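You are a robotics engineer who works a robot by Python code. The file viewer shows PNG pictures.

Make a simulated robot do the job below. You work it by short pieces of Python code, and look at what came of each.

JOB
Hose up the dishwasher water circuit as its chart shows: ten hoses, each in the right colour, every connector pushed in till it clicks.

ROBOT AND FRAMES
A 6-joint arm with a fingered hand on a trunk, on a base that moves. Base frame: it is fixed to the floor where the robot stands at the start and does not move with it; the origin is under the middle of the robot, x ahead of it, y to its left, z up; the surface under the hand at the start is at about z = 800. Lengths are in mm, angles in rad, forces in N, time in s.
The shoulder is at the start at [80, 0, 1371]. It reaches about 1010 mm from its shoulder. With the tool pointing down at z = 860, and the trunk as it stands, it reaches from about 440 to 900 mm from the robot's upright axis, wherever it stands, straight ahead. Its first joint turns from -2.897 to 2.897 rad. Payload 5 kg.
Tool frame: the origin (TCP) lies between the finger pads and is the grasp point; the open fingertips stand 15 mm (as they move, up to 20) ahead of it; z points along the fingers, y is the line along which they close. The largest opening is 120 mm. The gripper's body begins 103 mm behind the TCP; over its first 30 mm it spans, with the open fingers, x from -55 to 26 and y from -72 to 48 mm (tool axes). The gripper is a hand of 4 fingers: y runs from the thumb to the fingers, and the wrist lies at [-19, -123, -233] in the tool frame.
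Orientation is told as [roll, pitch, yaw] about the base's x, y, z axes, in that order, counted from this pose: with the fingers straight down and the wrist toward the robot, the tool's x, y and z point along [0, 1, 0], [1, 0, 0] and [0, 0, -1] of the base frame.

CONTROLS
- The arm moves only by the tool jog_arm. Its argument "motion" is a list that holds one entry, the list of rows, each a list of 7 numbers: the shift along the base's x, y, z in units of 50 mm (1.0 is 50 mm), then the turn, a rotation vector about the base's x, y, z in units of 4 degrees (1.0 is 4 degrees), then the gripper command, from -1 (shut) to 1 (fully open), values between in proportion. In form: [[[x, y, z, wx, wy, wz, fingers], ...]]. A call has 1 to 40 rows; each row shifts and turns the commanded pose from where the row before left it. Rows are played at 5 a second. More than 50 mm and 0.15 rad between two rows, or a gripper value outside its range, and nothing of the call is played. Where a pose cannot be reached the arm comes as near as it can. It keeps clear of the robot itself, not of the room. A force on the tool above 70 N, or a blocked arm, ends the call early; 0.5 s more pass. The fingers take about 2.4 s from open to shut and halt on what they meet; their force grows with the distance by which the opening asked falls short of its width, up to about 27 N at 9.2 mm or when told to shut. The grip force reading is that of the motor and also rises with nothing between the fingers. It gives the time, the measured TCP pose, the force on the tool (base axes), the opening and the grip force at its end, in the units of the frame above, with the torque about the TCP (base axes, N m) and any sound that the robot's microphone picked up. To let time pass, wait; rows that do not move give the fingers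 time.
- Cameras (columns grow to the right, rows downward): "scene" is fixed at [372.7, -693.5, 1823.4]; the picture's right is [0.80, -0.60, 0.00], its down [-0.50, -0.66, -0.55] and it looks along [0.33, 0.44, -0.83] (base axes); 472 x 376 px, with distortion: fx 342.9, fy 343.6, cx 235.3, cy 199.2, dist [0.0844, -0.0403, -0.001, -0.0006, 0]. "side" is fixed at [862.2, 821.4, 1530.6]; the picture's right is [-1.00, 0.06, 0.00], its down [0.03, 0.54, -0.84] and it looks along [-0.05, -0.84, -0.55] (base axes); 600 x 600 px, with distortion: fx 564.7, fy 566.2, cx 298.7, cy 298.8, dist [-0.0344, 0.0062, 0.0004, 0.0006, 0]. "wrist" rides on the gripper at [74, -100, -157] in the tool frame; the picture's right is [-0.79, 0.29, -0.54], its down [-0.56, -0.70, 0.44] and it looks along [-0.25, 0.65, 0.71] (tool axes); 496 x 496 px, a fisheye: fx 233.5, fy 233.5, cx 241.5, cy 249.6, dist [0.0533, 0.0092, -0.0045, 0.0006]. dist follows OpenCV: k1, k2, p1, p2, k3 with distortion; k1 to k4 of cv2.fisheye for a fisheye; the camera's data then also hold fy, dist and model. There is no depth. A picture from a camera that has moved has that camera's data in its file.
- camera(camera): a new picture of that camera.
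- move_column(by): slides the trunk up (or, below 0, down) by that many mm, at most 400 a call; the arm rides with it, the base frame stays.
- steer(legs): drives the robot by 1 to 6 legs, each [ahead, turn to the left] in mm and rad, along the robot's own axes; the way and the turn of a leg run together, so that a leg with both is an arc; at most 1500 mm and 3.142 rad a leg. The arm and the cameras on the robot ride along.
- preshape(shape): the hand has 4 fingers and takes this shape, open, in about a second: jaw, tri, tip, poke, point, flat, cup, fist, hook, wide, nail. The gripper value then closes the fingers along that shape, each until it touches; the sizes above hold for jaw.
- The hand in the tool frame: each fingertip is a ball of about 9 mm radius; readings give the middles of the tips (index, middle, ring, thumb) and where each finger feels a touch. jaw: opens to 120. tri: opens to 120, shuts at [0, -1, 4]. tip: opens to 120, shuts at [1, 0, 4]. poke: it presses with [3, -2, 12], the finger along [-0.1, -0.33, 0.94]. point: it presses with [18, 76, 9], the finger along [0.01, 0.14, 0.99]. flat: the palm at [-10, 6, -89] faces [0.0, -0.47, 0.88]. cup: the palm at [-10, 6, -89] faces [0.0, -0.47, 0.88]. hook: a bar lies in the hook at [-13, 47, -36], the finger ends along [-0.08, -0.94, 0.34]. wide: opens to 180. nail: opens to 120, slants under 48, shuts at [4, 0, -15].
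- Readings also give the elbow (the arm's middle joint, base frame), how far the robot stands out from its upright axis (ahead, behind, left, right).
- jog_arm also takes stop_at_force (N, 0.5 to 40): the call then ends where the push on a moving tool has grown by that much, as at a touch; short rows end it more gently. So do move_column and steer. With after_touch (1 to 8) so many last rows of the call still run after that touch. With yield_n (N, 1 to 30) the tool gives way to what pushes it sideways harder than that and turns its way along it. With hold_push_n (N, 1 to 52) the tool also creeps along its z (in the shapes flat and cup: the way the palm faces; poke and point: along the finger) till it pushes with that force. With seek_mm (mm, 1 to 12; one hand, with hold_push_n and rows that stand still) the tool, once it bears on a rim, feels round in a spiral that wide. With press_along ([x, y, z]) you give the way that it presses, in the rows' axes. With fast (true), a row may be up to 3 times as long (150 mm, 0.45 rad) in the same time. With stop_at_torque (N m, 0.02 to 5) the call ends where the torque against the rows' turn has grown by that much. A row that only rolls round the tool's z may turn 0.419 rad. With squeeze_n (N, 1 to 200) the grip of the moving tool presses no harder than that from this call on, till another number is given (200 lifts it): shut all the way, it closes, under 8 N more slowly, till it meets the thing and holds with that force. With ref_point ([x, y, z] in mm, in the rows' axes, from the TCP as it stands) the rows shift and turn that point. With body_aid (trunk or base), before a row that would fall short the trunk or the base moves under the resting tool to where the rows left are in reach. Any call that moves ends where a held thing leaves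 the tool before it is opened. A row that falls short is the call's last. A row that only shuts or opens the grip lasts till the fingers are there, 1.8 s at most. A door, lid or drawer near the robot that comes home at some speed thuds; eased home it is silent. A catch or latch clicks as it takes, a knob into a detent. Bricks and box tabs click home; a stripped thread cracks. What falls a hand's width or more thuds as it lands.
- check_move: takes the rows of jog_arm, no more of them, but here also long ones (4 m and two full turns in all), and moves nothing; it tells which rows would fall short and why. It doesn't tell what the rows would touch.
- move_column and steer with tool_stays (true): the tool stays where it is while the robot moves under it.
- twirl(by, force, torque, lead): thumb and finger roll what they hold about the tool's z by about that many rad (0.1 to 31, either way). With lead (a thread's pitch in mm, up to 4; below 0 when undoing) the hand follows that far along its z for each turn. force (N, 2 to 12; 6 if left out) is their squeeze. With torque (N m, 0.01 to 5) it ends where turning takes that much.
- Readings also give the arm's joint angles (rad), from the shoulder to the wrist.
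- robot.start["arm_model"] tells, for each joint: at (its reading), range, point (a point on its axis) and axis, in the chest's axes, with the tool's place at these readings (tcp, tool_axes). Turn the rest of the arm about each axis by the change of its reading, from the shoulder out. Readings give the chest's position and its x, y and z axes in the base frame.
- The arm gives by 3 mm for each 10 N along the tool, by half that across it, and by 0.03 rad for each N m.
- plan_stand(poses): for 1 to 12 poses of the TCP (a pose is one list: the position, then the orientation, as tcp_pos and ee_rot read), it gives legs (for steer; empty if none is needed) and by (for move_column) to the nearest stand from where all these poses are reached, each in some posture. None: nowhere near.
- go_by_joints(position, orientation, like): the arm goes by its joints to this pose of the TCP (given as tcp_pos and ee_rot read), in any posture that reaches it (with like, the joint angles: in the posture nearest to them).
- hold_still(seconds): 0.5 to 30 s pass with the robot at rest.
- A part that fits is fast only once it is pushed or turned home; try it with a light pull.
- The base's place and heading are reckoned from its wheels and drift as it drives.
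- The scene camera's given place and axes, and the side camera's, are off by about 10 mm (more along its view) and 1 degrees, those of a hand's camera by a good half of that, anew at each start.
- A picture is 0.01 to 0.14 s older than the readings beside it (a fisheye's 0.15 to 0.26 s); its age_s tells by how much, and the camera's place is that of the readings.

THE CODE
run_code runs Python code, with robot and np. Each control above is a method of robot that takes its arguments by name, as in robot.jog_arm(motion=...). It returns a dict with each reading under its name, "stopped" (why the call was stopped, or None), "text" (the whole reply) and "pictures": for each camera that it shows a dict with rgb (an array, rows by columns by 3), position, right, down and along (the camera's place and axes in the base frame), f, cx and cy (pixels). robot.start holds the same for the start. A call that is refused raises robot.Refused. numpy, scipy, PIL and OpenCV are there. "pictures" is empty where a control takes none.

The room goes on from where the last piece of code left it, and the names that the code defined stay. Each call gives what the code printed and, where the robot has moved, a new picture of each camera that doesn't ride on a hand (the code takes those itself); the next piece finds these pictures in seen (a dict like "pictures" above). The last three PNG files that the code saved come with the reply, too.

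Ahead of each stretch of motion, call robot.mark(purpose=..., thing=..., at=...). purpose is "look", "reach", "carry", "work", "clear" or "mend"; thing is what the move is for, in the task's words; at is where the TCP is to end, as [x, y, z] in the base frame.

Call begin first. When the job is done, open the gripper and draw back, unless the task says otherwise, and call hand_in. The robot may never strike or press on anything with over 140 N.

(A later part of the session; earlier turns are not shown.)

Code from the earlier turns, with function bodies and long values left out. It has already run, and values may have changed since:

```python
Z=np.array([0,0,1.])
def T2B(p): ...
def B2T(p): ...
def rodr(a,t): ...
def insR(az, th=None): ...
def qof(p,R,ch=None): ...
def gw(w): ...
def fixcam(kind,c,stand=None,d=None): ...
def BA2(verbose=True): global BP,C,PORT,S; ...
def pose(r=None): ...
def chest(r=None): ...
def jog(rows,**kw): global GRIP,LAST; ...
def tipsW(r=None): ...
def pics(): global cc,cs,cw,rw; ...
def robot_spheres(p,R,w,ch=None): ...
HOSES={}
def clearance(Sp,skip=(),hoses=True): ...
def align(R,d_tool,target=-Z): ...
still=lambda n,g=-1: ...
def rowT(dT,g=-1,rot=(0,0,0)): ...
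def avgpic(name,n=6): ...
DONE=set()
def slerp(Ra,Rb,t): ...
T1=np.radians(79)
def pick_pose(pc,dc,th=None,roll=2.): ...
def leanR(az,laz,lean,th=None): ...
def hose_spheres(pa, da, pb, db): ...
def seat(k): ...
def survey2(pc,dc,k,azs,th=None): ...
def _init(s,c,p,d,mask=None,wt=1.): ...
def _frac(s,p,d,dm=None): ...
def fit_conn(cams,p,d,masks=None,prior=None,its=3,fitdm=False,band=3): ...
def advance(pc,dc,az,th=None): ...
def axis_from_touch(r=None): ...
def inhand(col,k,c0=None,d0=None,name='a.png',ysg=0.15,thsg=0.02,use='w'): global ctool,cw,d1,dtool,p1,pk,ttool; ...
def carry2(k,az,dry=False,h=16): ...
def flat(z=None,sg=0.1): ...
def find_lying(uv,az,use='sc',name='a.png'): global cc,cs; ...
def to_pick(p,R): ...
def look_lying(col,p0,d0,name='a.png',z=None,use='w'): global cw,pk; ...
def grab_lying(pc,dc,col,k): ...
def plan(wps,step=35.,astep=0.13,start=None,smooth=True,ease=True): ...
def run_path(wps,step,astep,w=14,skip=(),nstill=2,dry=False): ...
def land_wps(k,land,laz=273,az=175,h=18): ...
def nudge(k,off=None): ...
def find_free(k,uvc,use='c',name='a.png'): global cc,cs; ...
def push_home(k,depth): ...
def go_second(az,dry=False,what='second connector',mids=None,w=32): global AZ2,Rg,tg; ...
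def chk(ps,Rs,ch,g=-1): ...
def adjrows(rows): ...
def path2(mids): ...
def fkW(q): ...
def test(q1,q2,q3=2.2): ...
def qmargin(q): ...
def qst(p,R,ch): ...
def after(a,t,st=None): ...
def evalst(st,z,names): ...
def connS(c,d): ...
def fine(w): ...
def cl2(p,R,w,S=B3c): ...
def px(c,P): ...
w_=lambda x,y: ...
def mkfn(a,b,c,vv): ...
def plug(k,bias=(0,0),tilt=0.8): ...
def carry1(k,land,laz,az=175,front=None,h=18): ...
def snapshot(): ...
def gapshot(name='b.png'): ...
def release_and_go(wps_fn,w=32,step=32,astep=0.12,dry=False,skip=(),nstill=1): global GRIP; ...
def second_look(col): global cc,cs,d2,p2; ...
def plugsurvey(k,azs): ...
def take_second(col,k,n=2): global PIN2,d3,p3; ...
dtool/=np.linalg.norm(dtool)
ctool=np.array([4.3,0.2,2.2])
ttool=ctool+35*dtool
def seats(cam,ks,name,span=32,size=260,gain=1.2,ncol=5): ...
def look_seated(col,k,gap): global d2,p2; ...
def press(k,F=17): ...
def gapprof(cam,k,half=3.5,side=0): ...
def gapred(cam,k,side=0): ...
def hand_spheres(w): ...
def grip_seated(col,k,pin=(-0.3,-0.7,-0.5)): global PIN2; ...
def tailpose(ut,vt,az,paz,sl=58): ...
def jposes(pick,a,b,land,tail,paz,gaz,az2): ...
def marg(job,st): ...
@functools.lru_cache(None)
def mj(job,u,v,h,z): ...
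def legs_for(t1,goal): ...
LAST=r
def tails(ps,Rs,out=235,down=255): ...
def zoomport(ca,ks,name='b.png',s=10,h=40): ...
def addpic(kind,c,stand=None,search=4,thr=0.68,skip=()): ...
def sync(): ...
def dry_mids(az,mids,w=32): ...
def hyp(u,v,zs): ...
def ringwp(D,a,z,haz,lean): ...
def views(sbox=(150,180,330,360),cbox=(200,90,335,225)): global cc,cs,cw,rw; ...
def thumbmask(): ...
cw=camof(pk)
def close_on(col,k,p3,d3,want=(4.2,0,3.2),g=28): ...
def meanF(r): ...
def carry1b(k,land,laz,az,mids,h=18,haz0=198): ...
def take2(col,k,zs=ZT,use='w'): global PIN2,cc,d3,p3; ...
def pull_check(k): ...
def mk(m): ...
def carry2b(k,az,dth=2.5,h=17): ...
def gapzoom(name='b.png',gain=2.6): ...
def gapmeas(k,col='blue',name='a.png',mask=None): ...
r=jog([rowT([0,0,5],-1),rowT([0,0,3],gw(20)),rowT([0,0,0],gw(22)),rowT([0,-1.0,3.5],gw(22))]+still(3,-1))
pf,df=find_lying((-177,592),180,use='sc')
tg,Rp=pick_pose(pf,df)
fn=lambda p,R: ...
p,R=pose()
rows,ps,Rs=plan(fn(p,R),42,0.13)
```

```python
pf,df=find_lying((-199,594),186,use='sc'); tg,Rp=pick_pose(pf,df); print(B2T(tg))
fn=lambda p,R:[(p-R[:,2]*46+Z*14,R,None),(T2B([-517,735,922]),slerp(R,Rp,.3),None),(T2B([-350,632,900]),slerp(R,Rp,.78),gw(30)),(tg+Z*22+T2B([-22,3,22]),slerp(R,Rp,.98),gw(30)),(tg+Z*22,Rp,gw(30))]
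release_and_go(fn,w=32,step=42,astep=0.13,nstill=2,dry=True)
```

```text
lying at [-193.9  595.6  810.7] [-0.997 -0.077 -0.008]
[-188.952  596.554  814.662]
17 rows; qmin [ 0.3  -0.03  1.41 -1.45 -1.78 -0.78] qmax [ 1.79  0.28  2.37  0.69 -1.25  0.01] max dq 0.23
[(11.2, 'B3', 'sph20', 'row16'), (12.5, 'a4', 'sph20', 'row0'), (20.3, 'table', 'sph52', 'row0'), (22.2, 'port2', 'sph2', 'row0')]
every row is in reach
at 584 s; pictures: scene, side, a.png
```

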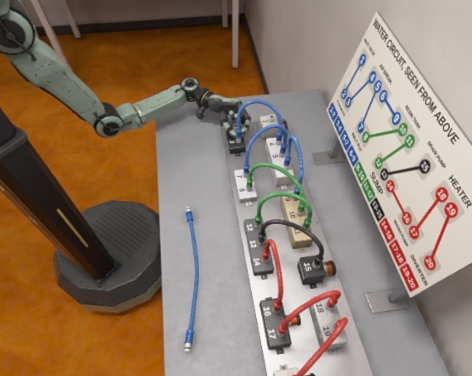

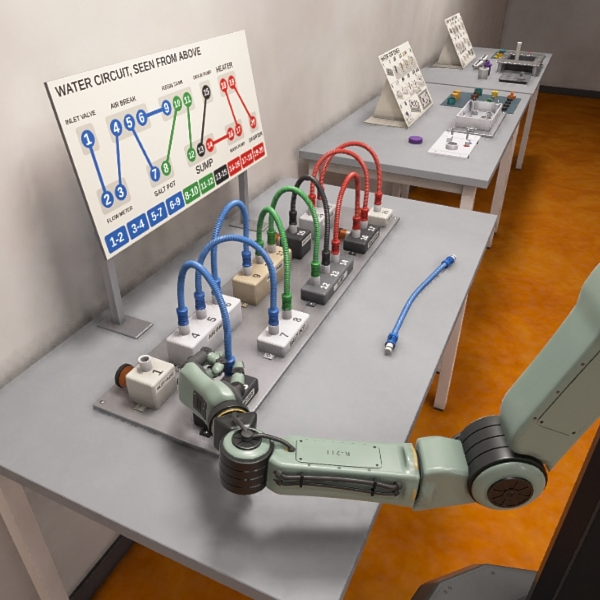

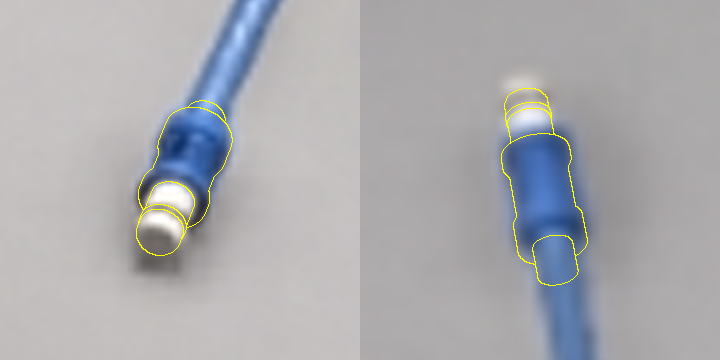

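```python
robot.mark(purpose='reach',thing='blue hose for 1-2',at=tg.tolist())
r=release_and_go(fn,w=32,step=42,astep=0.13,nstill=2)
sync(); pf,df=look_lying('blue',pf,df,name='b.png')
a=fixcam('wrist',avgpic('wrist',6)); seats(a,[3,4,5,6,7,8,9,10,12,13],'c.png')
```

```text
17 rows; qmin [ 0.3  -0.03  1.41 -1.45 -1.78 -0.78] qmax [ 1.79  0.28  2.37  0.69 -1.25  0.01] max dq 0.23
[(11.2, 'B3', 'sph20', 'row16'), (12.5, 'a4', 'sph20', 'row0'), (20.3, 'table', 'sph52', 'row0'), (22.2, 'port2', 'sph2', 'row0')]
every row is in reach
t 585.9 tcp(T) [-486.   814.   885.7] F(T) [-0.1  0.8  0. ] M(T) [-0.    0.01 -0.02] w 32.6 gf 0.0 tips [10.9, 25.2, 5.0] [0.2, -25.7, 3.0] stopped None
   | joints allow a turn about the tool's z of: [1.047, -2.094]
t 590.2 tcp(T) [-191.4  593.8  836.3] F(T) [-0.6  0.1 -0.6] M(T) [-0.01 -0.    0.  ] w 31.0 gf 0.0 tips [11.5, 24.0, 5.0] [-0.4, -24.9, 3.5] stopped None
   | mean force: [-0.1, 0.16, -0.44]
   | joints allow a turn about the tool's z of: [1.92, -0.524]
   err(T) [-2.5 -2.8 -0.4]
sync [ 0.1  0.7 -1.9]
ports [2] conn [-194.7  594.9  810.1] [-0.999 -0.049  0.001] in tool [-2.   0.2 24.7] vis-read [0.3 0.4 0.3]
at 590 s; pictures: scene, side, gap.png, b.png, c.png
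```

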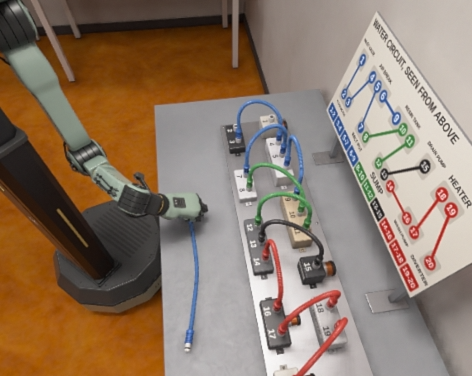

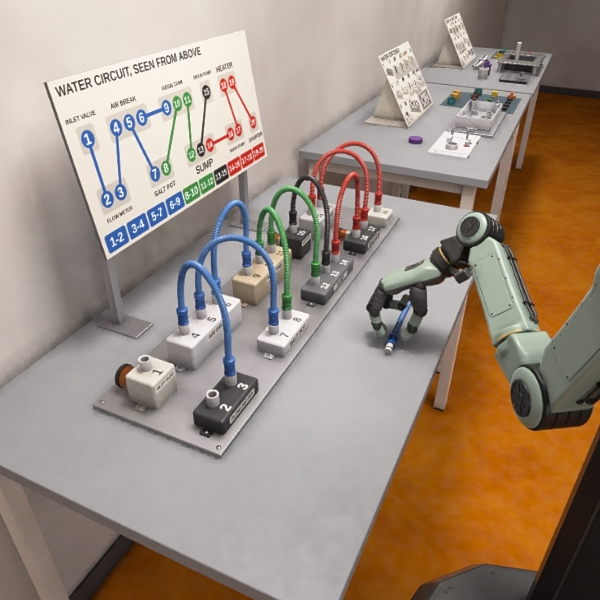

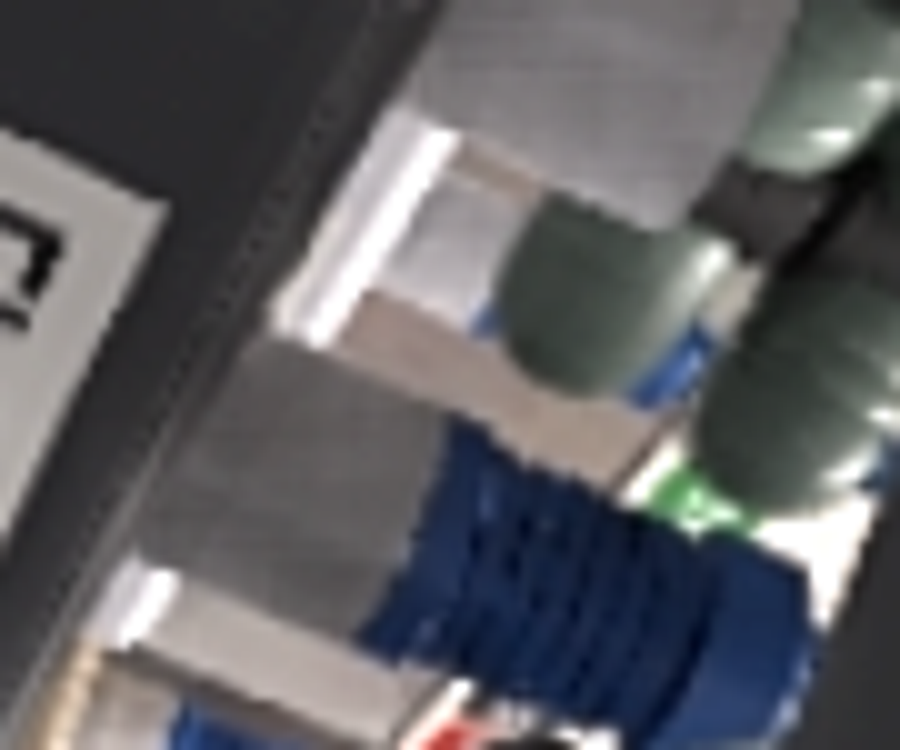

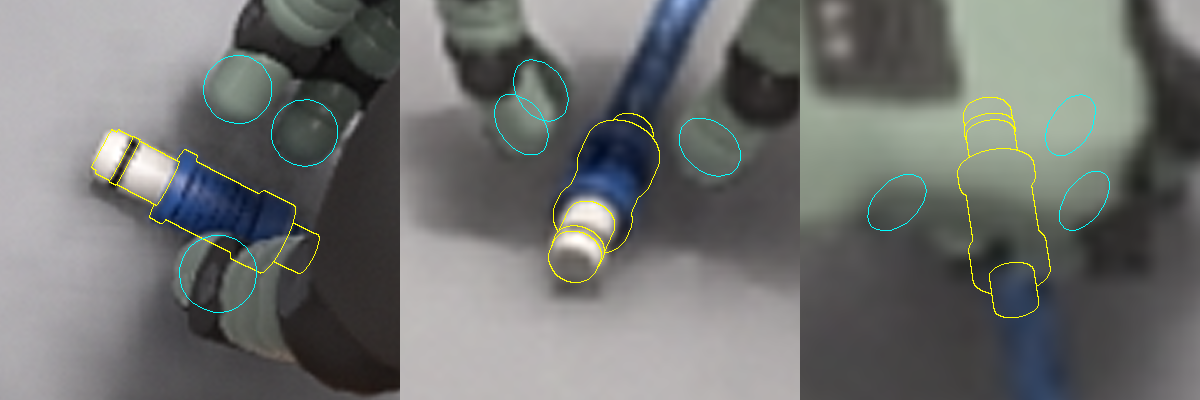

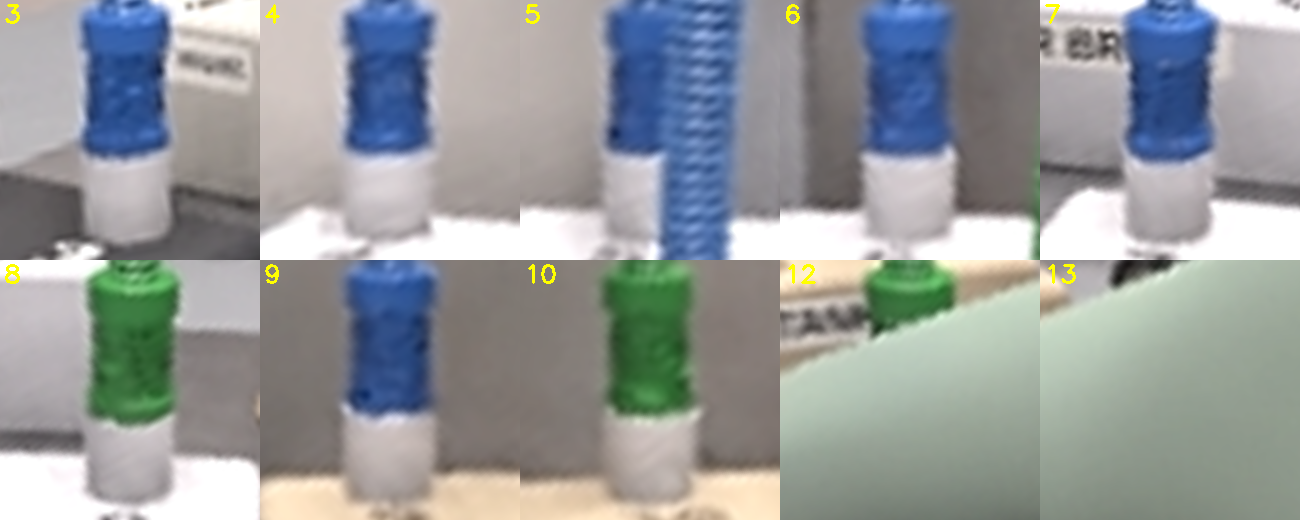

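```python
grab_lying(pf,df,'blue',1); HOSES.pop('B3',None); sync()
p,R=pose(); az=198; dt=rodr(np.array([0,1.,0]),-np.radians(2))@dtool; Ri=align(insR(az,T1),dt); pre=PORT[1]+Z*18-Ri@(ctool+35*dt); Rl=leanR(az,255,25); L=np.array([-558,935,0.])
wps=[(p+Z*44+T2B([-8,6,0]),slerp(R,leanR(192,0,55),.25),-1,25),(T2B([-255,640,975]),leanR(192,355,55),-1,36),(T2B([-360,700,1092]),leanR(194,340,36),-1,38),(T2B([-510,770,1112]),leanR(196,305,30),-1,38),(T2B([-562,862,1108]),leanR(198,274,28),-1,38),
     (T2B([-560,932,1078]),leanR(az,256,27),-1,30),(T2B([-558,935,1030]),Rl,-1,20),(pre+(T2B(L)-pre)*[.2,.2,0]+Z*22,slerp(Rl,Ri,0.78),-1,20),(pre,Ri,-1,14)]
rows,ps,Rs=plan(wps,30,0.13); tails(ps,Rs); run_path(wps,30,0.13,dry=True)
tipS=np.array([np.r_[a+b@ttool,7] for a,b in zip(ps,Rs)]); print(clearance(tipS[3:-3])[:3])
```

```text
delta [  2.103   1.719 -20.625]
t 592.1 tcp(T) [-188.   596.6  816.8] F(T) [0.8 1.3 1.3] M(T) [ 0.04 -0.03 -0.01] w 30.2 gf 0.0 tips [11.5, 24.0, 5.0] [-0.4, -24.9, 3.5] stopped stopped in row 7: the force on the tool changed by as much as was asked; the commanded pose now lies on the row's line, as far along as the tool got
   | touch: [-, [-16.7, 21.6, 15.0], -, -]
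   | joints allow a turn about the tool's z of: [2.094, -0.698]
   | stopped in row 7: the force on the tool changed by as much as was asked; the commanded pose now lies on the row's line, as far along as the tool got
went down [  4.062   3.026 -17.59 ] middle tip z 810.3484656180599 index 814.9278267228456 thumb 812.4188138626563
t 593.8 tcp(T) [-187.6  596.9  816.8] F(T) [-0.1 -0.   3.7] M(T) [ 0.08 -0.   -0.02] w 13.3 gf 26.6 tips [10.6, 13.3, 5.3] [-0.3, -17.9, 3.0] stopped None
   | mean force: [1.11, -0.79, 3.23]
   | touch: [[10.2, 8.0, 5.4], [-11.4, 9.4, 5.7], -, [-2.2, -12.6, 4.2]]
   | joints allow a turn about the tool's z of: [2.094, -0.698]
[[10.6, 13.3, 5.3], [-10.2, 16.0, 4.5], [-32.9, -7.7, -71.0], [-0.3, -17.9, 3.0]]
ports seen [2] touch axis [-2.1 -2.4  6.4] in tool [ 5.8 -2.   8.4] [0.984 0.007 0.179] theta 79.7 tip-port [ 314.5 -358.3  -82.6] d [-0.999 -0.046  0.011] vis-read [0.5 0.  0.9]
sync [-0.2  0.1  0.9]
[-189.  598.  830.] [ 1.78  0.22  1.81  0.66 -1.7  -0.79] 3 88 tail [ 46. 608. 575.]
[-194.  601.  855.] [ 1.75  0.2   1.92  0.63 -1.7  -0.78] 3 83 tail [ 41. 612. 600.]
[-202.  607.  881.] [ 1.72  0.16  2.05  0.58 -1.67 -0.77] 2 77 tail [ 33. 614. 626.]
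[-216.  616.  910.] [ 1.65  0.12  2.18  0.51 -1.62 -0.76] 0 70 tail [ 19. 616. 655.]
[-233.  626.  940.] [ 1.57  0.08  2.3   0.41 -1.57 -0.74] 358 64 tail [  2. 618. 685.]
[-251.  638.  969.] [ 1.46  0.05  2.39  0.28 -1.51 -0.72] 355 57 tail [-17. 619. 714.]
[-270.  649.  998.] [ 1.35  0.05  2.46  0.15 -1.49 -0.68] 353 52 tail [-37. 621. 743.]
[-292.  662. 1030.] [ 1.22  0.08  2.51 -0.   -1.5  -0.65] 350 48 tail [-60. 623. 775.]
[-315.  676. 1060.] [ 1.08  0.11  2.54 -0.17 -1.51 -0.64] 347 44 tail [-86. 624. 805.]
[-341.  690. 1083.] [ 0.93  0.14  2.54 -0.34 -1.49 -0.62] 343 40 tail [-116.  622.  828.]
[-369.  704. 1094.] [ 0.79  0.14  2.51 -0.52 -1.43 -0.59] 338 36 tail [-150.  617.  839.]
[-403.  718. 1101.] [ 0.65  0.14  2.46 -0.7  -1.36 -0.52] 332 34 tail [-196.  606.  846.]
[-440.  732. 1107.] [ 0.51  0.15  2.38 -0.89 -1.31 -0.43] 324 32 tail [-250.  594.  852.]
[-476.  748. 1110.] [ 0.41  0.17  2.28 -1.06 -1.26 -0.34] 316 31 tail [-307.  584.  855.]
[-506.  767. 1112.] [ 0.34  0.2   2.16 -1.2  -1.21 -0.24] 307 31 tail [-364.  580.  857.]
[-531.  794. 1112.] [ 0.31  0.25  2.01 -1.33 -1.16 -0.17] 298 29 tail [-422.  585.  857.]
[-553.  829. 1110.] [ 0.3   0.32  1.83 -1.45 -1.1  -0.08] 287 28 tail [-485.  604.  855.]
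[-562.  863. 1108.] [ 0.31  0.38  1.67 -1.57 -1.05  0.  ] 275 28 tail [-540.  629.  853.]
[-562.  897. 1100.] [ 0.34  0.44  1.52 -1.64 -1.02  0.06] 269 27 tail [-567.  662.  845.]
[-561.  926. 1086.] [ 0.37  0.5   1.35 -1.72 -1.    0.15] 262 27 tail [-594.  693.  831.]
[-560.  933. 1071.] [ 0.38  0.51  1.28 -1.77 -1.    0.19] 258 27 tail [-610.  703.  816.]
[-559.  934. 1051.] [ 0.38  0.51  1.24 -1.78 -1.01  0.23] 257 26 tail [-611.  705.  796.]
[-558.  935. 1030.] [ 0.38  0.51  1.18 -1.8  -1.02  0.28] 257 25 tail [-611.  706.  775.]
[-556.  939. 1010.] [ 0.38  0.51  1.21 -1.64 -1.01  0.14] 258 18 tail [-604.  709.  755.]
[-554.  944.  990.] [ 0.39  0.52  1.21 -1.49 -1.01  0.  ] 262 11 tail [-587.  712.  735.]
[-552.  948.  973.] [ 0.4   0.54  1.21 -1.35 -1.03 -0.12] 275 4 tail [-530.  714.  718.]
[-551.  951.  959.] [ 0.41  0.56  1.19 -1.29 -1.04 -0.17] 328 2 tail [-353.  825.  704.]
[-551.  951.  954.] [ 0.41  0.56  1.18 -1.26 -1.04 -0.19] 18 2 tail [-328. 1024.  699.]
28 rows; qmin [ 0.3   0.05  1.18 -1.8  -1.7  -0.79] qmax [ 1.78  0.56  2.54  0.66 -1.    0.28] max dq 0.19
[(14.6, 'table', 'sph10', 'row0'), (39.6, 'port1', 'sph0', 'row27'), (61.2, 'blk1', 'sph0', 'row27'), (61.5, 'sol1', 'sph0', 'row27')]
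every row is in reach 30
[(48.7, 'port1', 21), (62.8, 'a4', 12), (70.7, 'blk1', 21)]
at 594 s; pictures: scene, side, a.png
```

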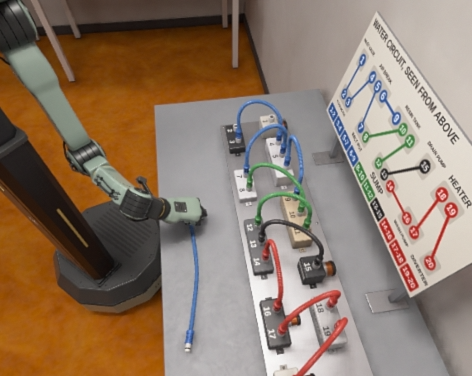

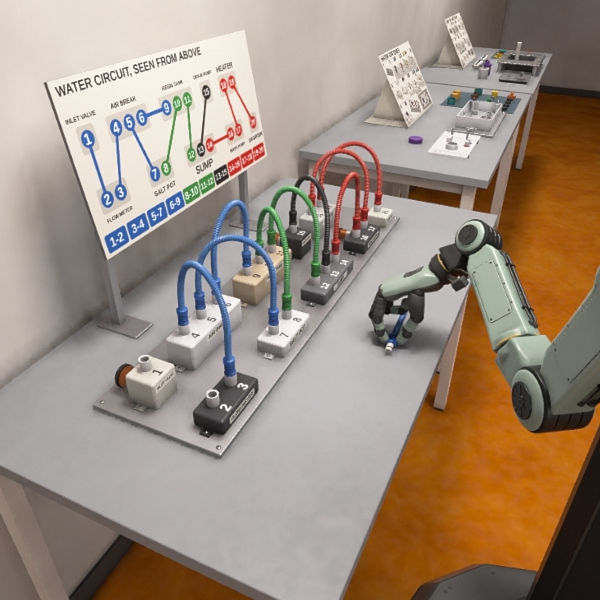

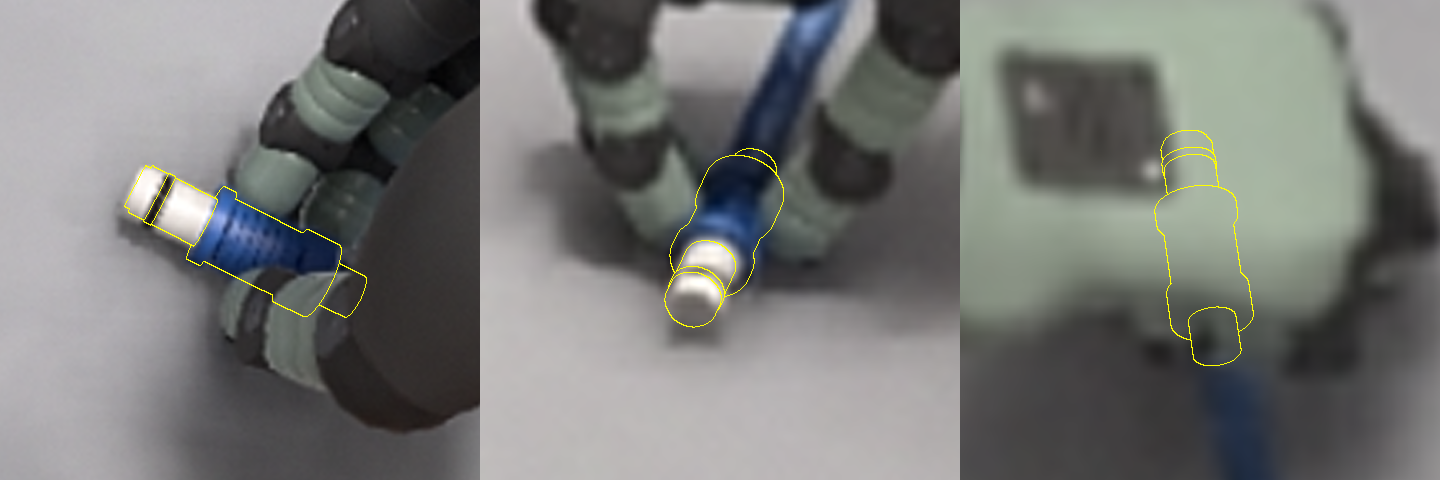

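```python
wps[1]=(T2B([-255,648,975]),)+wps[1][1:]; wps[2]=(T2B([-360,712,1092]),)+wps[2][1:]
robot.mark(purpose='carry',thing='blue hose connector to port 1',at=(pre-Z*38).tolist())
r=run_path(wps,30,0.13)
sync(); inhand('blue',1); zoomport(cw,[1,2])
```

```text
28 rows; qmin [ 0.3   0.06  1.18 -1.8  -1.7  -0.79] qmax [ 1.78  0.56  2.51  0.66 -1.    0.28] max dq 0.19
[(14.5, 'table', 'sph10', 'row0'), (39.6, 'port1', 'sph0', 'row27'), (61.2, 'blk1', 'sph0', 'row27'), (61.5, 'sol1', 'sph0', 'row27')]
every row is in reach 30
t 599.9 tcp(T) [-551.4  951.5  950.6] F(T) [-0.1  0.3  0.7] M(T) [0.03 0.01 0.04] w 12.3 gf 26.7 tips [10.3, 11.9, 4.5] [-0.6, -18.4, 3.4] stopped None
   | mean force: [0.31, 0.48, -0.22]
   | touch: [[10.1, 5.8, 5.7], [-11.4, 9.5, 5.0], -, [-2.6, -11.6, 5.0]]
   | joints allow a turn about the tool's z of: [0.873, -1.396]
   err(T) [-0.3  0.2 -3.3]
sync [-0.7 -0.1  1.7]
ports seen [1] touch axis [-2.2 -2.4  6.6] in tool [ 4.4 -2.3  9.5] [ 0.974 -0.108  0.2  ] theta 78.4 tip-port [ 2.2 -4.  17.6] d [ 0.027 -0.114 -0.993] vis-read [-0.2  0.2 -0.3]
at 600 s; pictures: scene, side, a.png, b.png
```

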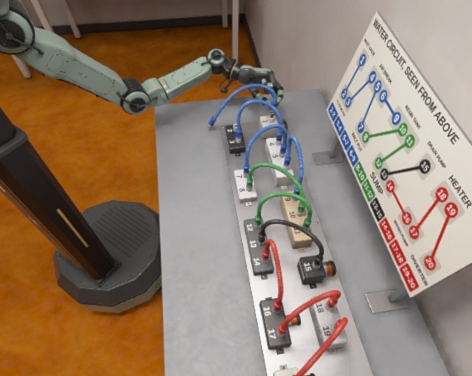

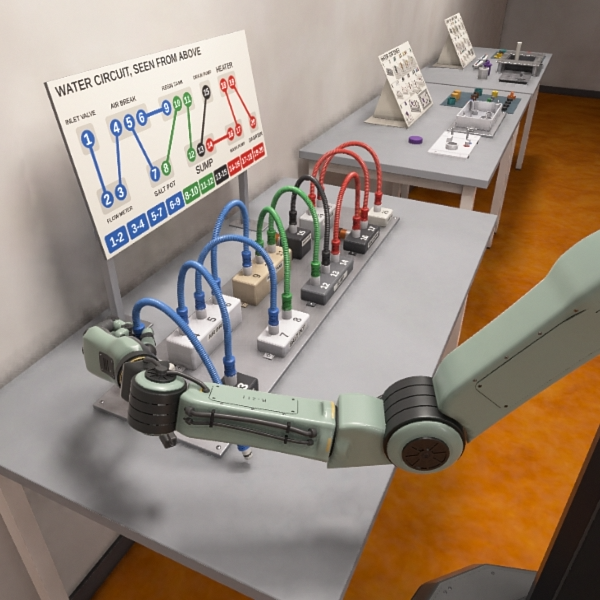

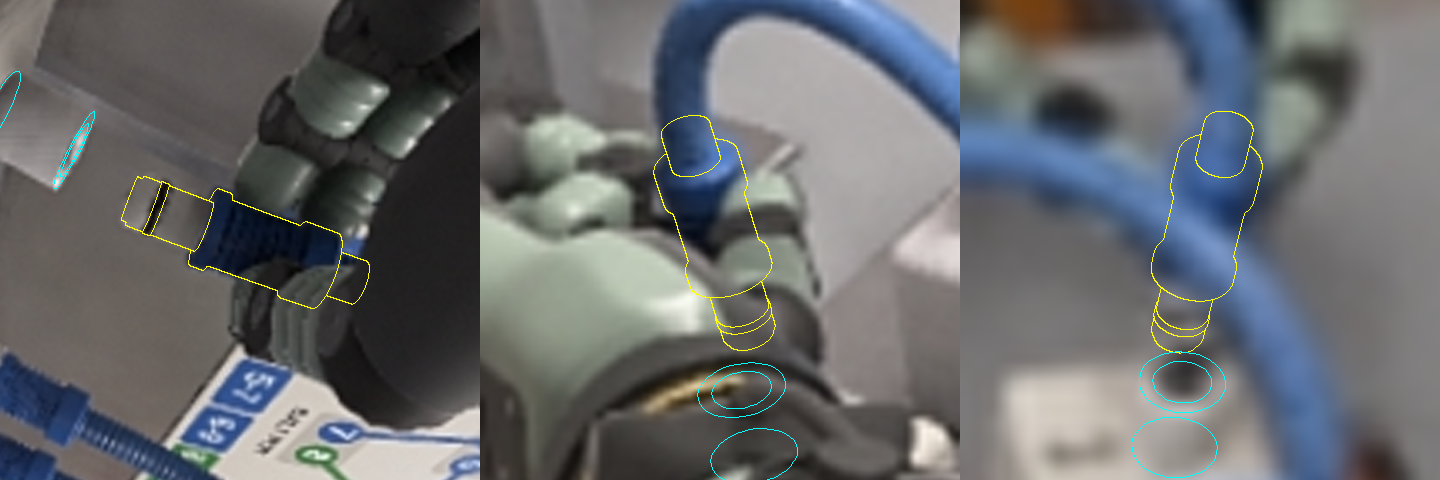

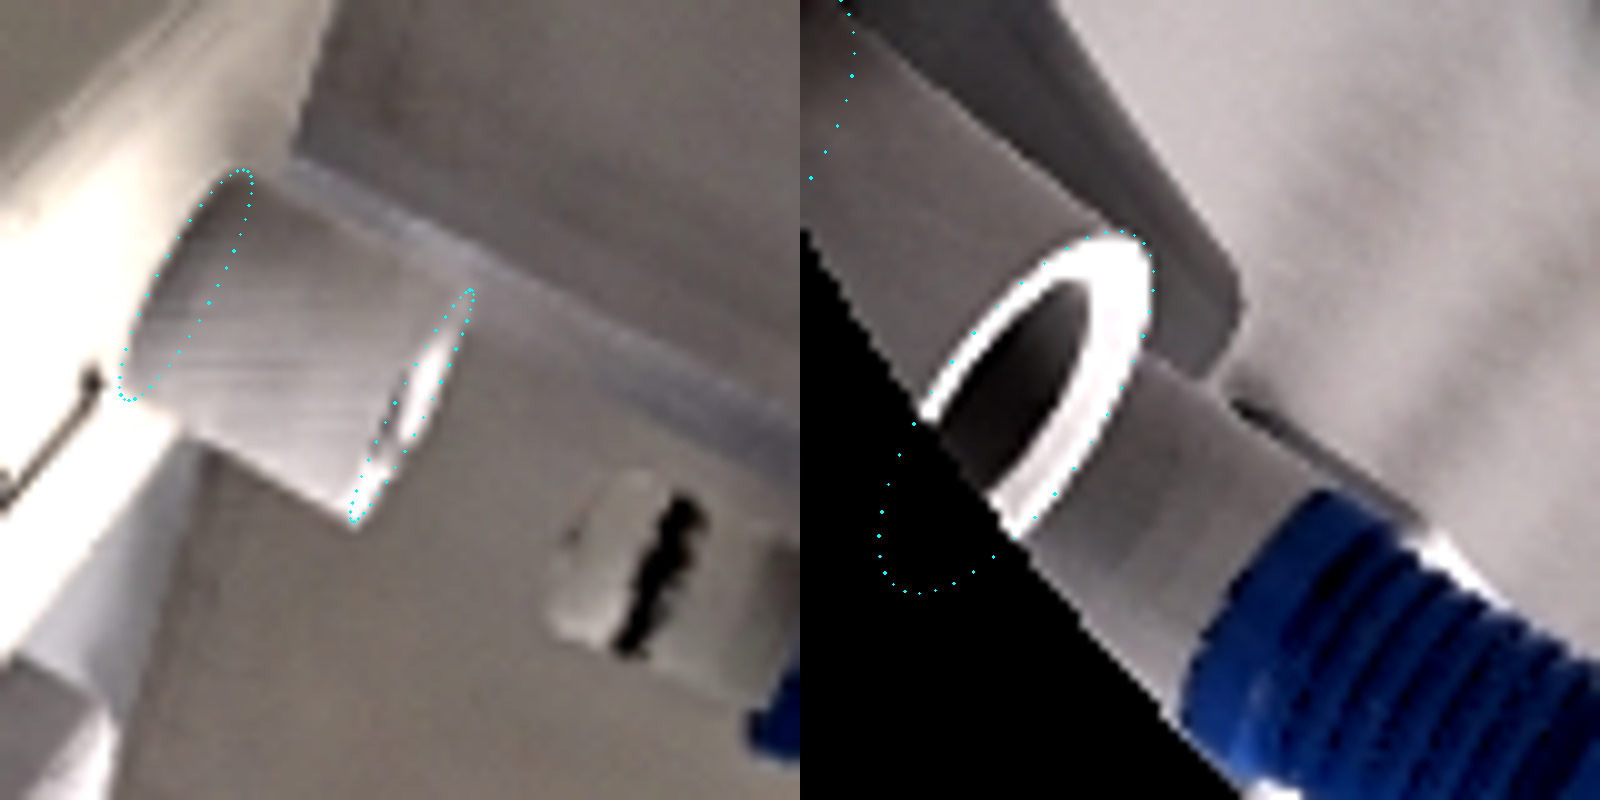

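```python
def pull_check(k):
    F0=max(LAST['ft_force'][2],0); pb=pose()[0]; up_=0.55*F0+3.4
    def get(r): return -(meanF(r)[2]+r['ft_force'][2])/2
    r=jog([rowT([0,0,up_/3])]*3+still(2)); F=get(r); rise=pose()[0][2]-pb[2]; print('pull rose',round(rise,1),'F',F)
    for i in range(4):
        if F>=4.2 or rise>0.3*(F0+max(F,0))+2: break
        r=jog([rowT([0,0,min(3.0,max(0.6,(4.9-F)*0.48))])]+still(2)); F=get(r); rise=pose()[0][2]-pb[2]; print('pull rose',round(rise,1),'F',F)
    ok=F>=4.2 and rise<0.3*(F0+F)+2
    if ok:
        r=jog([rowT([0,0,-(0.6*F+1.0)])]); DONE.add(k)
    pics(); gapshot(); print('HELD' if ok else 'NOT HELD'); return ok
ok=plug(1,tilt=0.9)
```

```text
t 601.1 tcp(T) [-552.6  951.4  941.2] F(T) [ 0.1 -0.6 -0.7] M(T) [0.06 0.01 0.  ] w 12.2 gf 26.8 tips [10.3, 11.9, 4.5] [-0.6, -18.4, 3.4] stopped None
   | touch: [[9.8, 5.5, 5.5], [-11.0, 10.4, 5.0], -, [-3.6, -12.0, 5.3]]
   | joints allow a turn about the tool's z of: [0.698, -1.571]
above rim [-0.6  0.7  6. ]
t 602.8 tcp(T) [-552.1  951.8  923.4] F(T) [0.  0.1 2.7] M(T) [ 0.02 -0.06 -0.01] w 11.6 gf 27.2 tips [10.3, 11.9, 4.5] [-0.6, -18.4, 3.4] stopped None
   | touch: [[9.6, 5.8, 5.8], [-11.9, 9.7, 4.9], -, [-2.8, -13.3, 4.9]]
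   | joints allow a turn about the tool's z of: [0.698, -1.396]
tip [  0.1   1.1 -11.7]
t 604.7 tcp(T) [-554.1  950.7  912.5] F(T) [ 1.8 -0.8 18.8] M(T) [ 0.13 -0.07  0.02] w 11.7 gf 27.4 tips [10.7, 11.5, 4.6] [-4.2, -17.7, 3.7] stopped None
   | touch: [[7.3, 5.1, 6.3], [-12.4, 10.2, 4.9], -, [-5.1, -12.3, 5.3]]
   | joints allow a turn about the tool's z of: [0.524, -1.396]
   | heard: snap
push moved [ -2.   -1.1 -10.9]
t 605.9 tcp(T) [-551.8  950.7  914.3] F(T) [ 0.2 -1.9 -5.3] M(T) [-0.02  0.04  0.04] w 11.2 gf 26.9 tips [10.7, 11.5, 4.6] [-2.4, -18.3, 3.2] stopped None
   | mean force: [-1.06, 0.2, -4.49]
   | touch: [[8.9, 5.4, 5.3], [-10.7, 8.7, 5.6], -, [-2.7, -12.5, 4.3]]
   | joints allow a turn about the tool's z of: [0.698, -1.396]
pull rose 1.8 F 4.895
t 606.5 tcp(T) [-552.3  950.1  914.2] F(T) [-0.1 -1.7  0.7] M(T) [ 0.   -0.01  0.  ] w 11.2 gf 27.2 tips [10.7, 11.5, 4.6] [-2.4, -18.3, 3.2] stopped None
   | touch: [[8.9, 4.7, 6.4], [-10.7, 9.1, 5.4], -, [-2.9, -11.7, 4.9]]
   | joints allow a turn about the tool's z of: [0.524, -1.396]
HELD
at 607 s; pictures: scene, side, b.png
```

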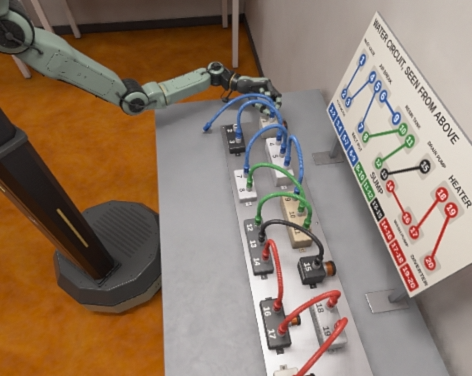

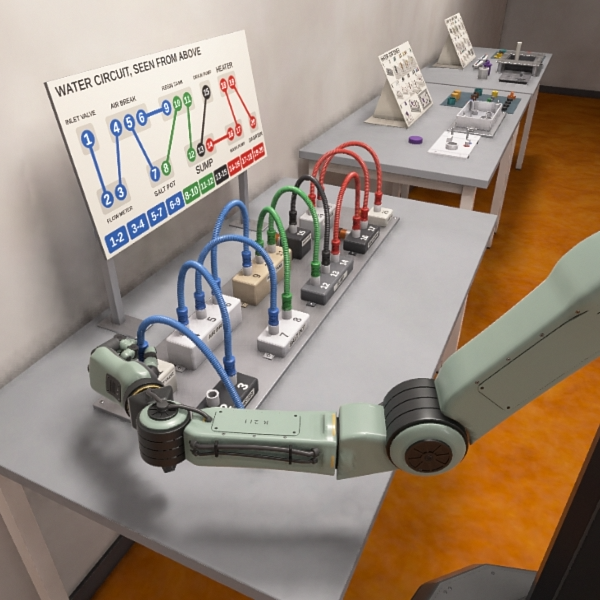

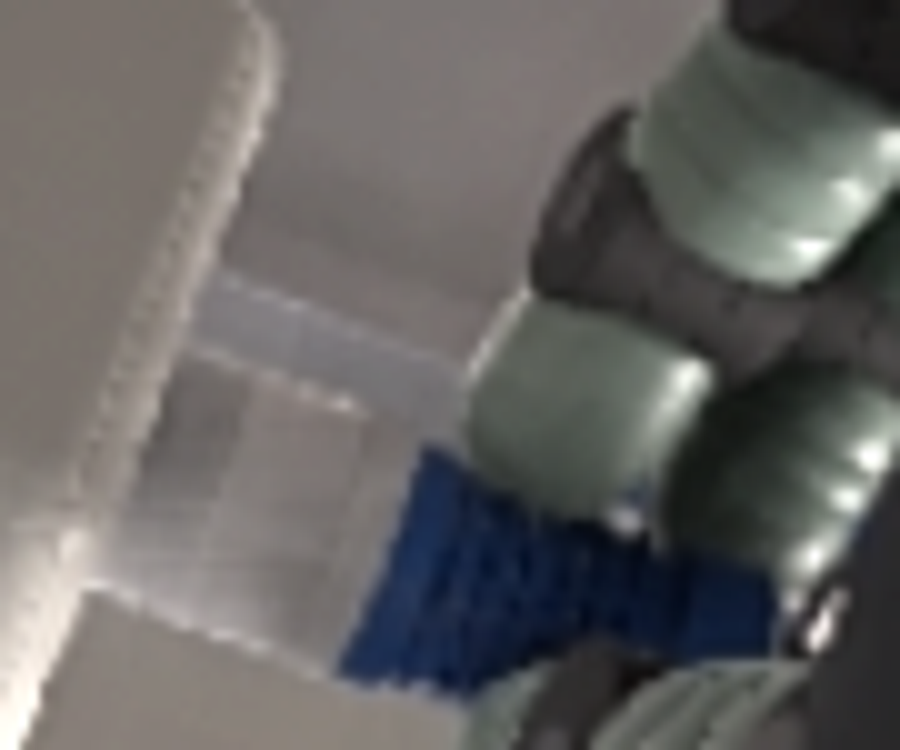

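```python
sync(); p2,d2=find_free(1,(207,127),use='c',name='c.png')
survey2(p2,d2,2,[198,206,214,222,230,238,246])
for az in (214,222,230):
    mids=[([-625,905,960],0.2),([-650,780,936],0.6)]
    ps,Rs=dry_mids(az,mids); print(chk(ps,Rs,chest()))
```

```text
sync [ 1.4  0.4 -0. ]
guess [-586.  703.  833.] 252 63.0
free end [-589.3  701.4  833.3] [-0.114 -0.475 -0.873] 61.0
198 grasp [(4.9, 'table', 56), (11.5, 'cur', 10)] [ 0.2  0.2  1.8 -0.8 -1.6 -0.5] | plug [(20.3, 'blk2', 0), (33.3, 'a4', 20)] [ 0.3  0.2  1.6 -1.2 -1.1 -0.2]
206 grasp [(6.4, 'table', 0), (11.5, 'cur', 10)] [ 0.2  0.1  1.9 -0.7 -1.5 -0.6] | plug [(20.2, 'blk2', 0), (29.9, 'a4', 20)] [ 0.4  0.1  1.7 -1.2 -1.  -0.3]
214 grasp [(7.4, 'table', 0), (11.5, 'cur', 10)] [ 0.3  0.   2.  -0.6 -1.4 -0.7] | plug [(20.1, 'blk2', 0), (26.7, 'a4', 20)] [ 0.4  0.1  1.8 -1.  -0.8 -0.4]
222 grasp [(8.6, 'table', 0), (11.5, 'cur', 10)] [ 0.4 -0.   2.  -0.5 -1.3 -0.8] | plug [(20.0, 'blk2', 0), (23.8, 'a4', 20)] [ 0.5 -0.   1.8 -0.9 -0.7 -0.6]
230 grasp [(10.0, 'table', 0), (11.5, 'cur', 10)] [ 0.4 -0.1  2.1 -0.3 -1.2 -1. ] | plug [(20.0, 'blk2', 0), (21.2, 'a4', 20)] [ 0.6 -0.   1.9 -0.6 -0.5 -0.9]
238 grasp [(11.5, 'cur', 10), (11.5, 'table', 0)] [ 0.5 -0.1  2.1 -0.1 -1.1 -1.1] | plug [(19.0, 'a4', 20), (20.0, 'blk2', 0)] [ 0.6 -0.1  1.9 -0.1 -0.5 -1.3]
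246 grasp [(11.5, 'cur', 10), (13.2, 'table', 0)] [ 0.6 -0.1  2.1  0.2 -1.1 -1.3] | plug [(17.2, 'a4', 21), (20.0, 'blk2', 0)] [ 0.7 -0.1  1.9  0.4 -0.5 -1.8]
15 rows; qmin [ 0.12  0.05  1.06 -1.43 -1.57 -0.68] qmax [ 0.38  0.55  2.05 -0.64 -1.02  0.09] max dq 0.17
[(9.4, 'cur', 'sph20', 'row0'), (19.7, 'port1', 'sph0', 'row0'), (26.4, 'table', 'sph0', 'row14'), (31.7, 'blk1', 'sph0', 'row0')] [-613.  694.  855.] [ 0.75  0.33 -0.57]
every row is in reach
15 rows; qmin [ 0.16 -0.02  1.06 -1.43 -1.49 -0.78] qmax [ 0.38  0.55  2.17 -0.5  -1.02  0.09] max dq 0.18
[(9.6, 'cur', 'sph20', 'row0'), (19.9, 'port1', 'sph0', 'row0'), (28.9, 'table', 'sph0', 'row14'), (31.8, 'blk1', 'sph0', 'row0')] [-610.  690.  856.] [ 0.66  0.42 -0.61]
every row is in reach
16 rows; qmin [ 0.2  -0.09  1.06 -1.43 -1.41 -0.91] qmax [ 0.38  0.55  2.26 -0.32 -1.02  0.09] max dq 0.18
[(9.1, 'cur', 'sph20', 'row0'), (19.3, 'port1', 'sph0', 'row0'), (31.4, 'blk1', 'sph0', 'row0'), (31.4, 'table', 'sph0', 'row15')] [-607.  688.  857.] [ 0.57  0.51 -0.65]
every row is in reach
at 607 s; pictures: scene, side, c.png
```

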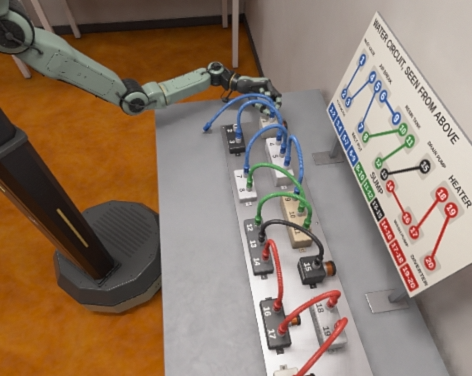

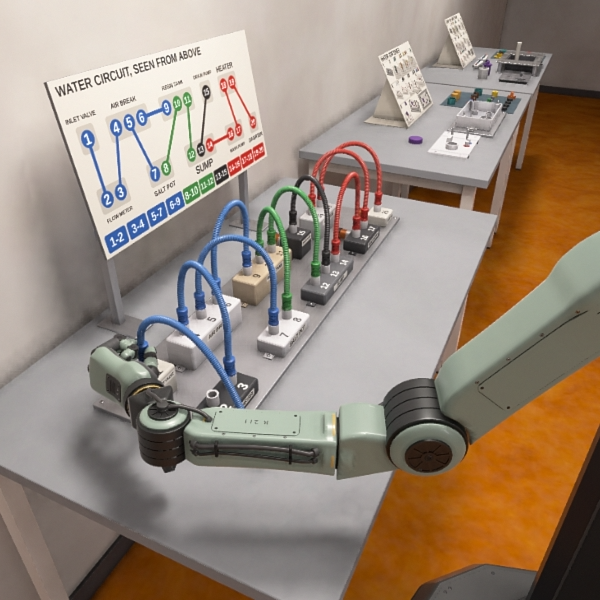

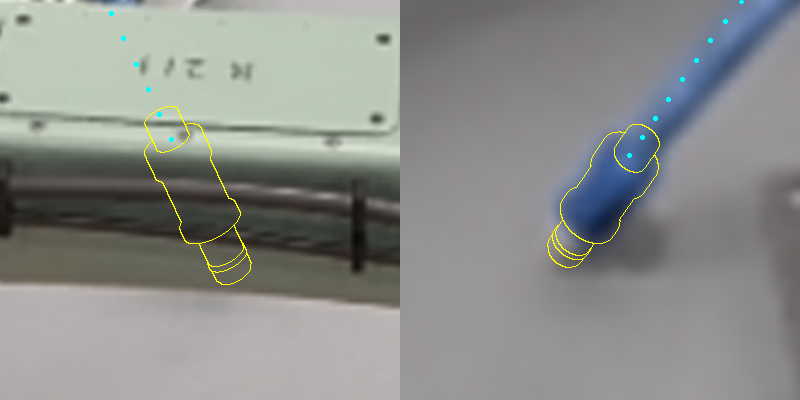

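```python
r=go_second(226,what='other end of the blue hose 1-2',mids=[([-618,905,958],0.2),([-644,780,935],0.6)],w=30)
sync(); second_look('blue')
```

```text
15 rows; qmin [ 0.19 -0.05  1.06 -1.43 -1.45 -0.84] qmax [ 0.38  0.56  2.21 -0.42 -1.02  0.09] max dq 0.21
[(9.4, 'cur', 'sph20', 'row0'), (20.5, 'port1', 'sph0', 'row0'), (30.2, 'table', 'sph0', 'row14'), (32.3, 'blk1', 'sph0', 'row0')]
every row is in reach
t 608.2 tcp(T) [-553.2  951.2  912.8] F(T) [0.8 0.3 0.6] M(T) [-0.01  0.    0.02] w 31.3 gf 0.1 tips [10.9, 23.8, 5.6] [-0.6, -25.6, 3.7] stopped None
   | joints allow a turn about the tool's z of: [0.524, -1.396]
t 611.8 tcp(T) [-607.   687.   855.6] F(T) [ 0.2 -0.4  0.4] M(T) [-0.    0.02  0.03] w 30.2 gf 0.1 tips [10.9, 23.8, 5.6] [-0.6, -25.6, 3.7] stopped None
   | mean force: [0.39, 0.09, -0.53]
   | joints allow a turn about the tool's z of: [2.443, -1.047]
   err(T) [ 1.7 -2.  -1.1]
sync [-1.1 -0.2 -0.2]
ports [] conn [-583.9  698.5  833.8] [-0.112 -0.446 -0.888] in tool [ 1.7 -3.5 33.3] [0.957 0.02  0.288] vis-read [ 0.  0. -0.]
at 612 s; pictures: scene, side, gap.png, a.png
```

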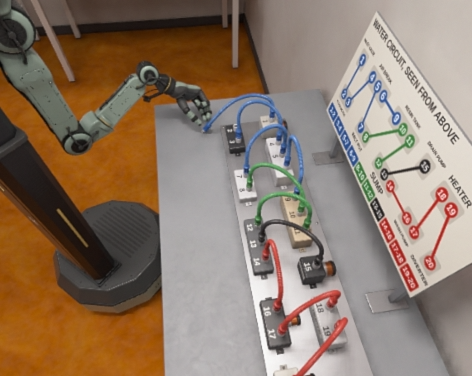

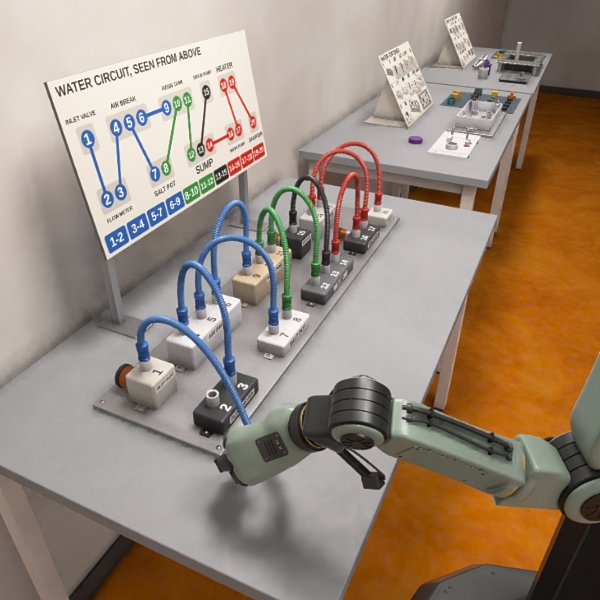

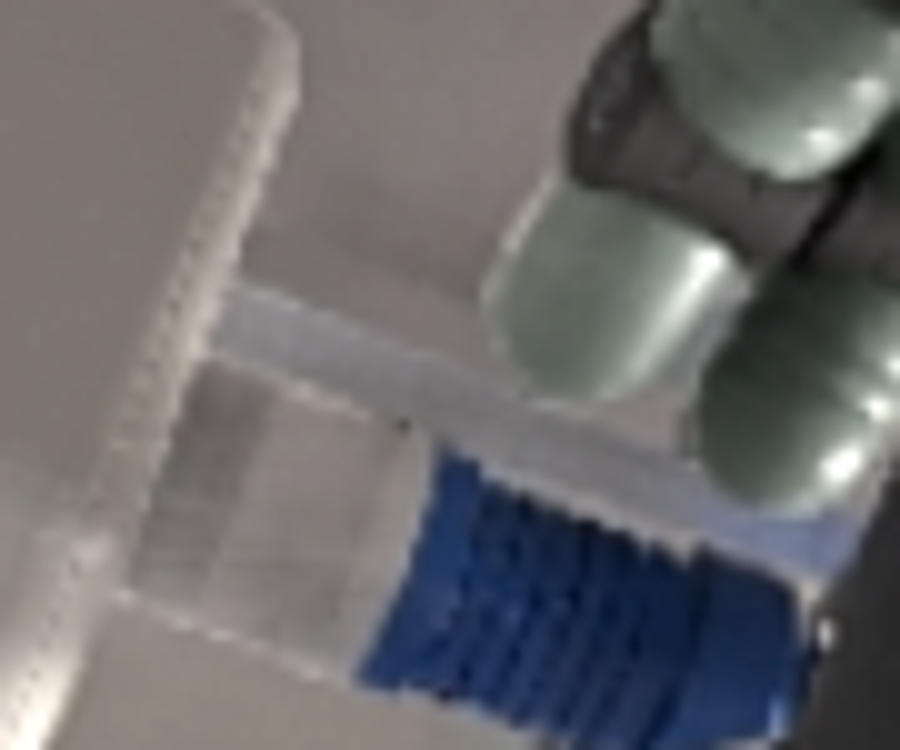

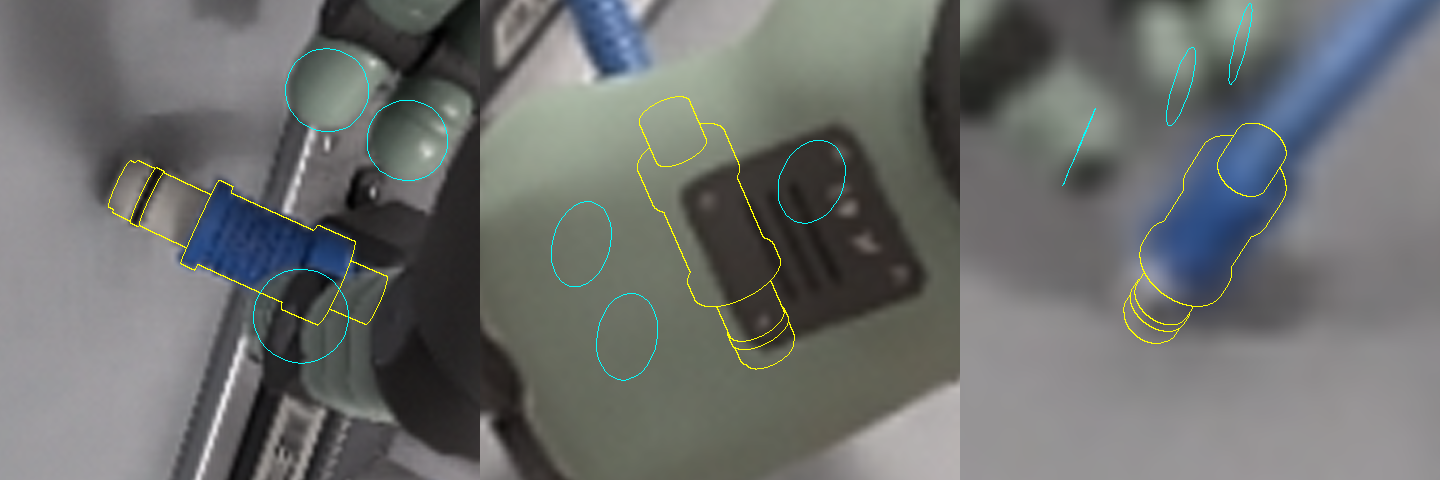

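```python
ok=take2('blue',2); print(ok)
if ok: plugsurvey(2,[200,208,216,224])
```

```text
delta [ 21.444  12.776 -16.163] [-0.024 -0.028 -0.003]
t 612.7 tcp(T) [-587.2  700.9  839.1] F(T) [0.1 0.4 0.3] M(T) [ 0.01  0.   -0.02] w 30.6 gf 0.0 tips [10.9, 23.8, 5.6] [-0.6, -25.6, 3.7] stopped None
   | joints allow a turn about the tool's z of: [2.443, -1.222]
sync [-1.5 -0.2 -0.3]
ports [] conn [-583.8  696.7  833.2] [-0.124 -0.459 -0.88 ] in tool [ 5.3 -2.5  3.5] [ 0.971 -0.     0.237] vis-read [-0. -0.  0.]
corr [ 0.    -2.292  0.   ]
t 614.7 tcp(T) [-586.1  699.5  838.4] F(T) [-0.2 -0.5  0. ] M(T) [-0.02 -0.01  0.  ] w 13.6 gf 26.3 tips [11.3, 15.7, 4.7] [0.3, -17.3, 3.0] stopped None
   | mean force: [-0.13, 0.28, 0.23]
   | touch: [[10.8, 10.4, 5.0], [-10.8, 10.3, 3.8], -, [0.1, -9.6, 4.1]]
   | joints allow a turn about the tool's z of: [2.443, -1.222]
[[11.3, 15.7, 4.7], [-11.6, 17.4, 4.1], [-32.6, -6.8, -74.8], [0.3, -17.3, 3.0]]
prior d [0.971 0.042 0.237]
sync [-0.3 -0.7  1.3]
ports seen [] touch axis [ 0.  -0.   4.9] in tool [ 4.4 -0.2  4.9] [ 0.982 -0.027  0.186] theta 79.3 tip-port [ -44.9 -130.   -61.8] d [-0.138 -0.508 -0.85 ] vis-read [0. 0. 0.]
True
200 [(16.6, 'table', 52), (19.1, 'blk2', 0), (38.1, 'a4', 20)] [(19.6, 'table', 52)] [ 0.31  0.18  1.54 -1.34 -1.09 -0.1 ]
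208 [(16.6, 'table', 52), (19.1, 'blk2', 0), (36.0, 'a4', 20)] [(19.6, 'table', 52)] [ 0.34  0.09  1.65 -1.27 -0.92 -0.18]
216 [(16.6, 'table', 52), (19.1, 'blk2', 0), (33.9, 'a4', 20)] [(19.6, 'table', 52)] [ 0.4   0.02  1.73 -1.17 -0.75 -0.29]
224 [(16.6, 'table', 52), (19.1, 'blk2', 0), (31.9, 'a4', 20)] [(19.6, 'table', 52)] [ 0.47 -0.04  1.8  -1.   -0.57 -0.45]
at 615 s; pictures: scene, side, c.png, a.png
```

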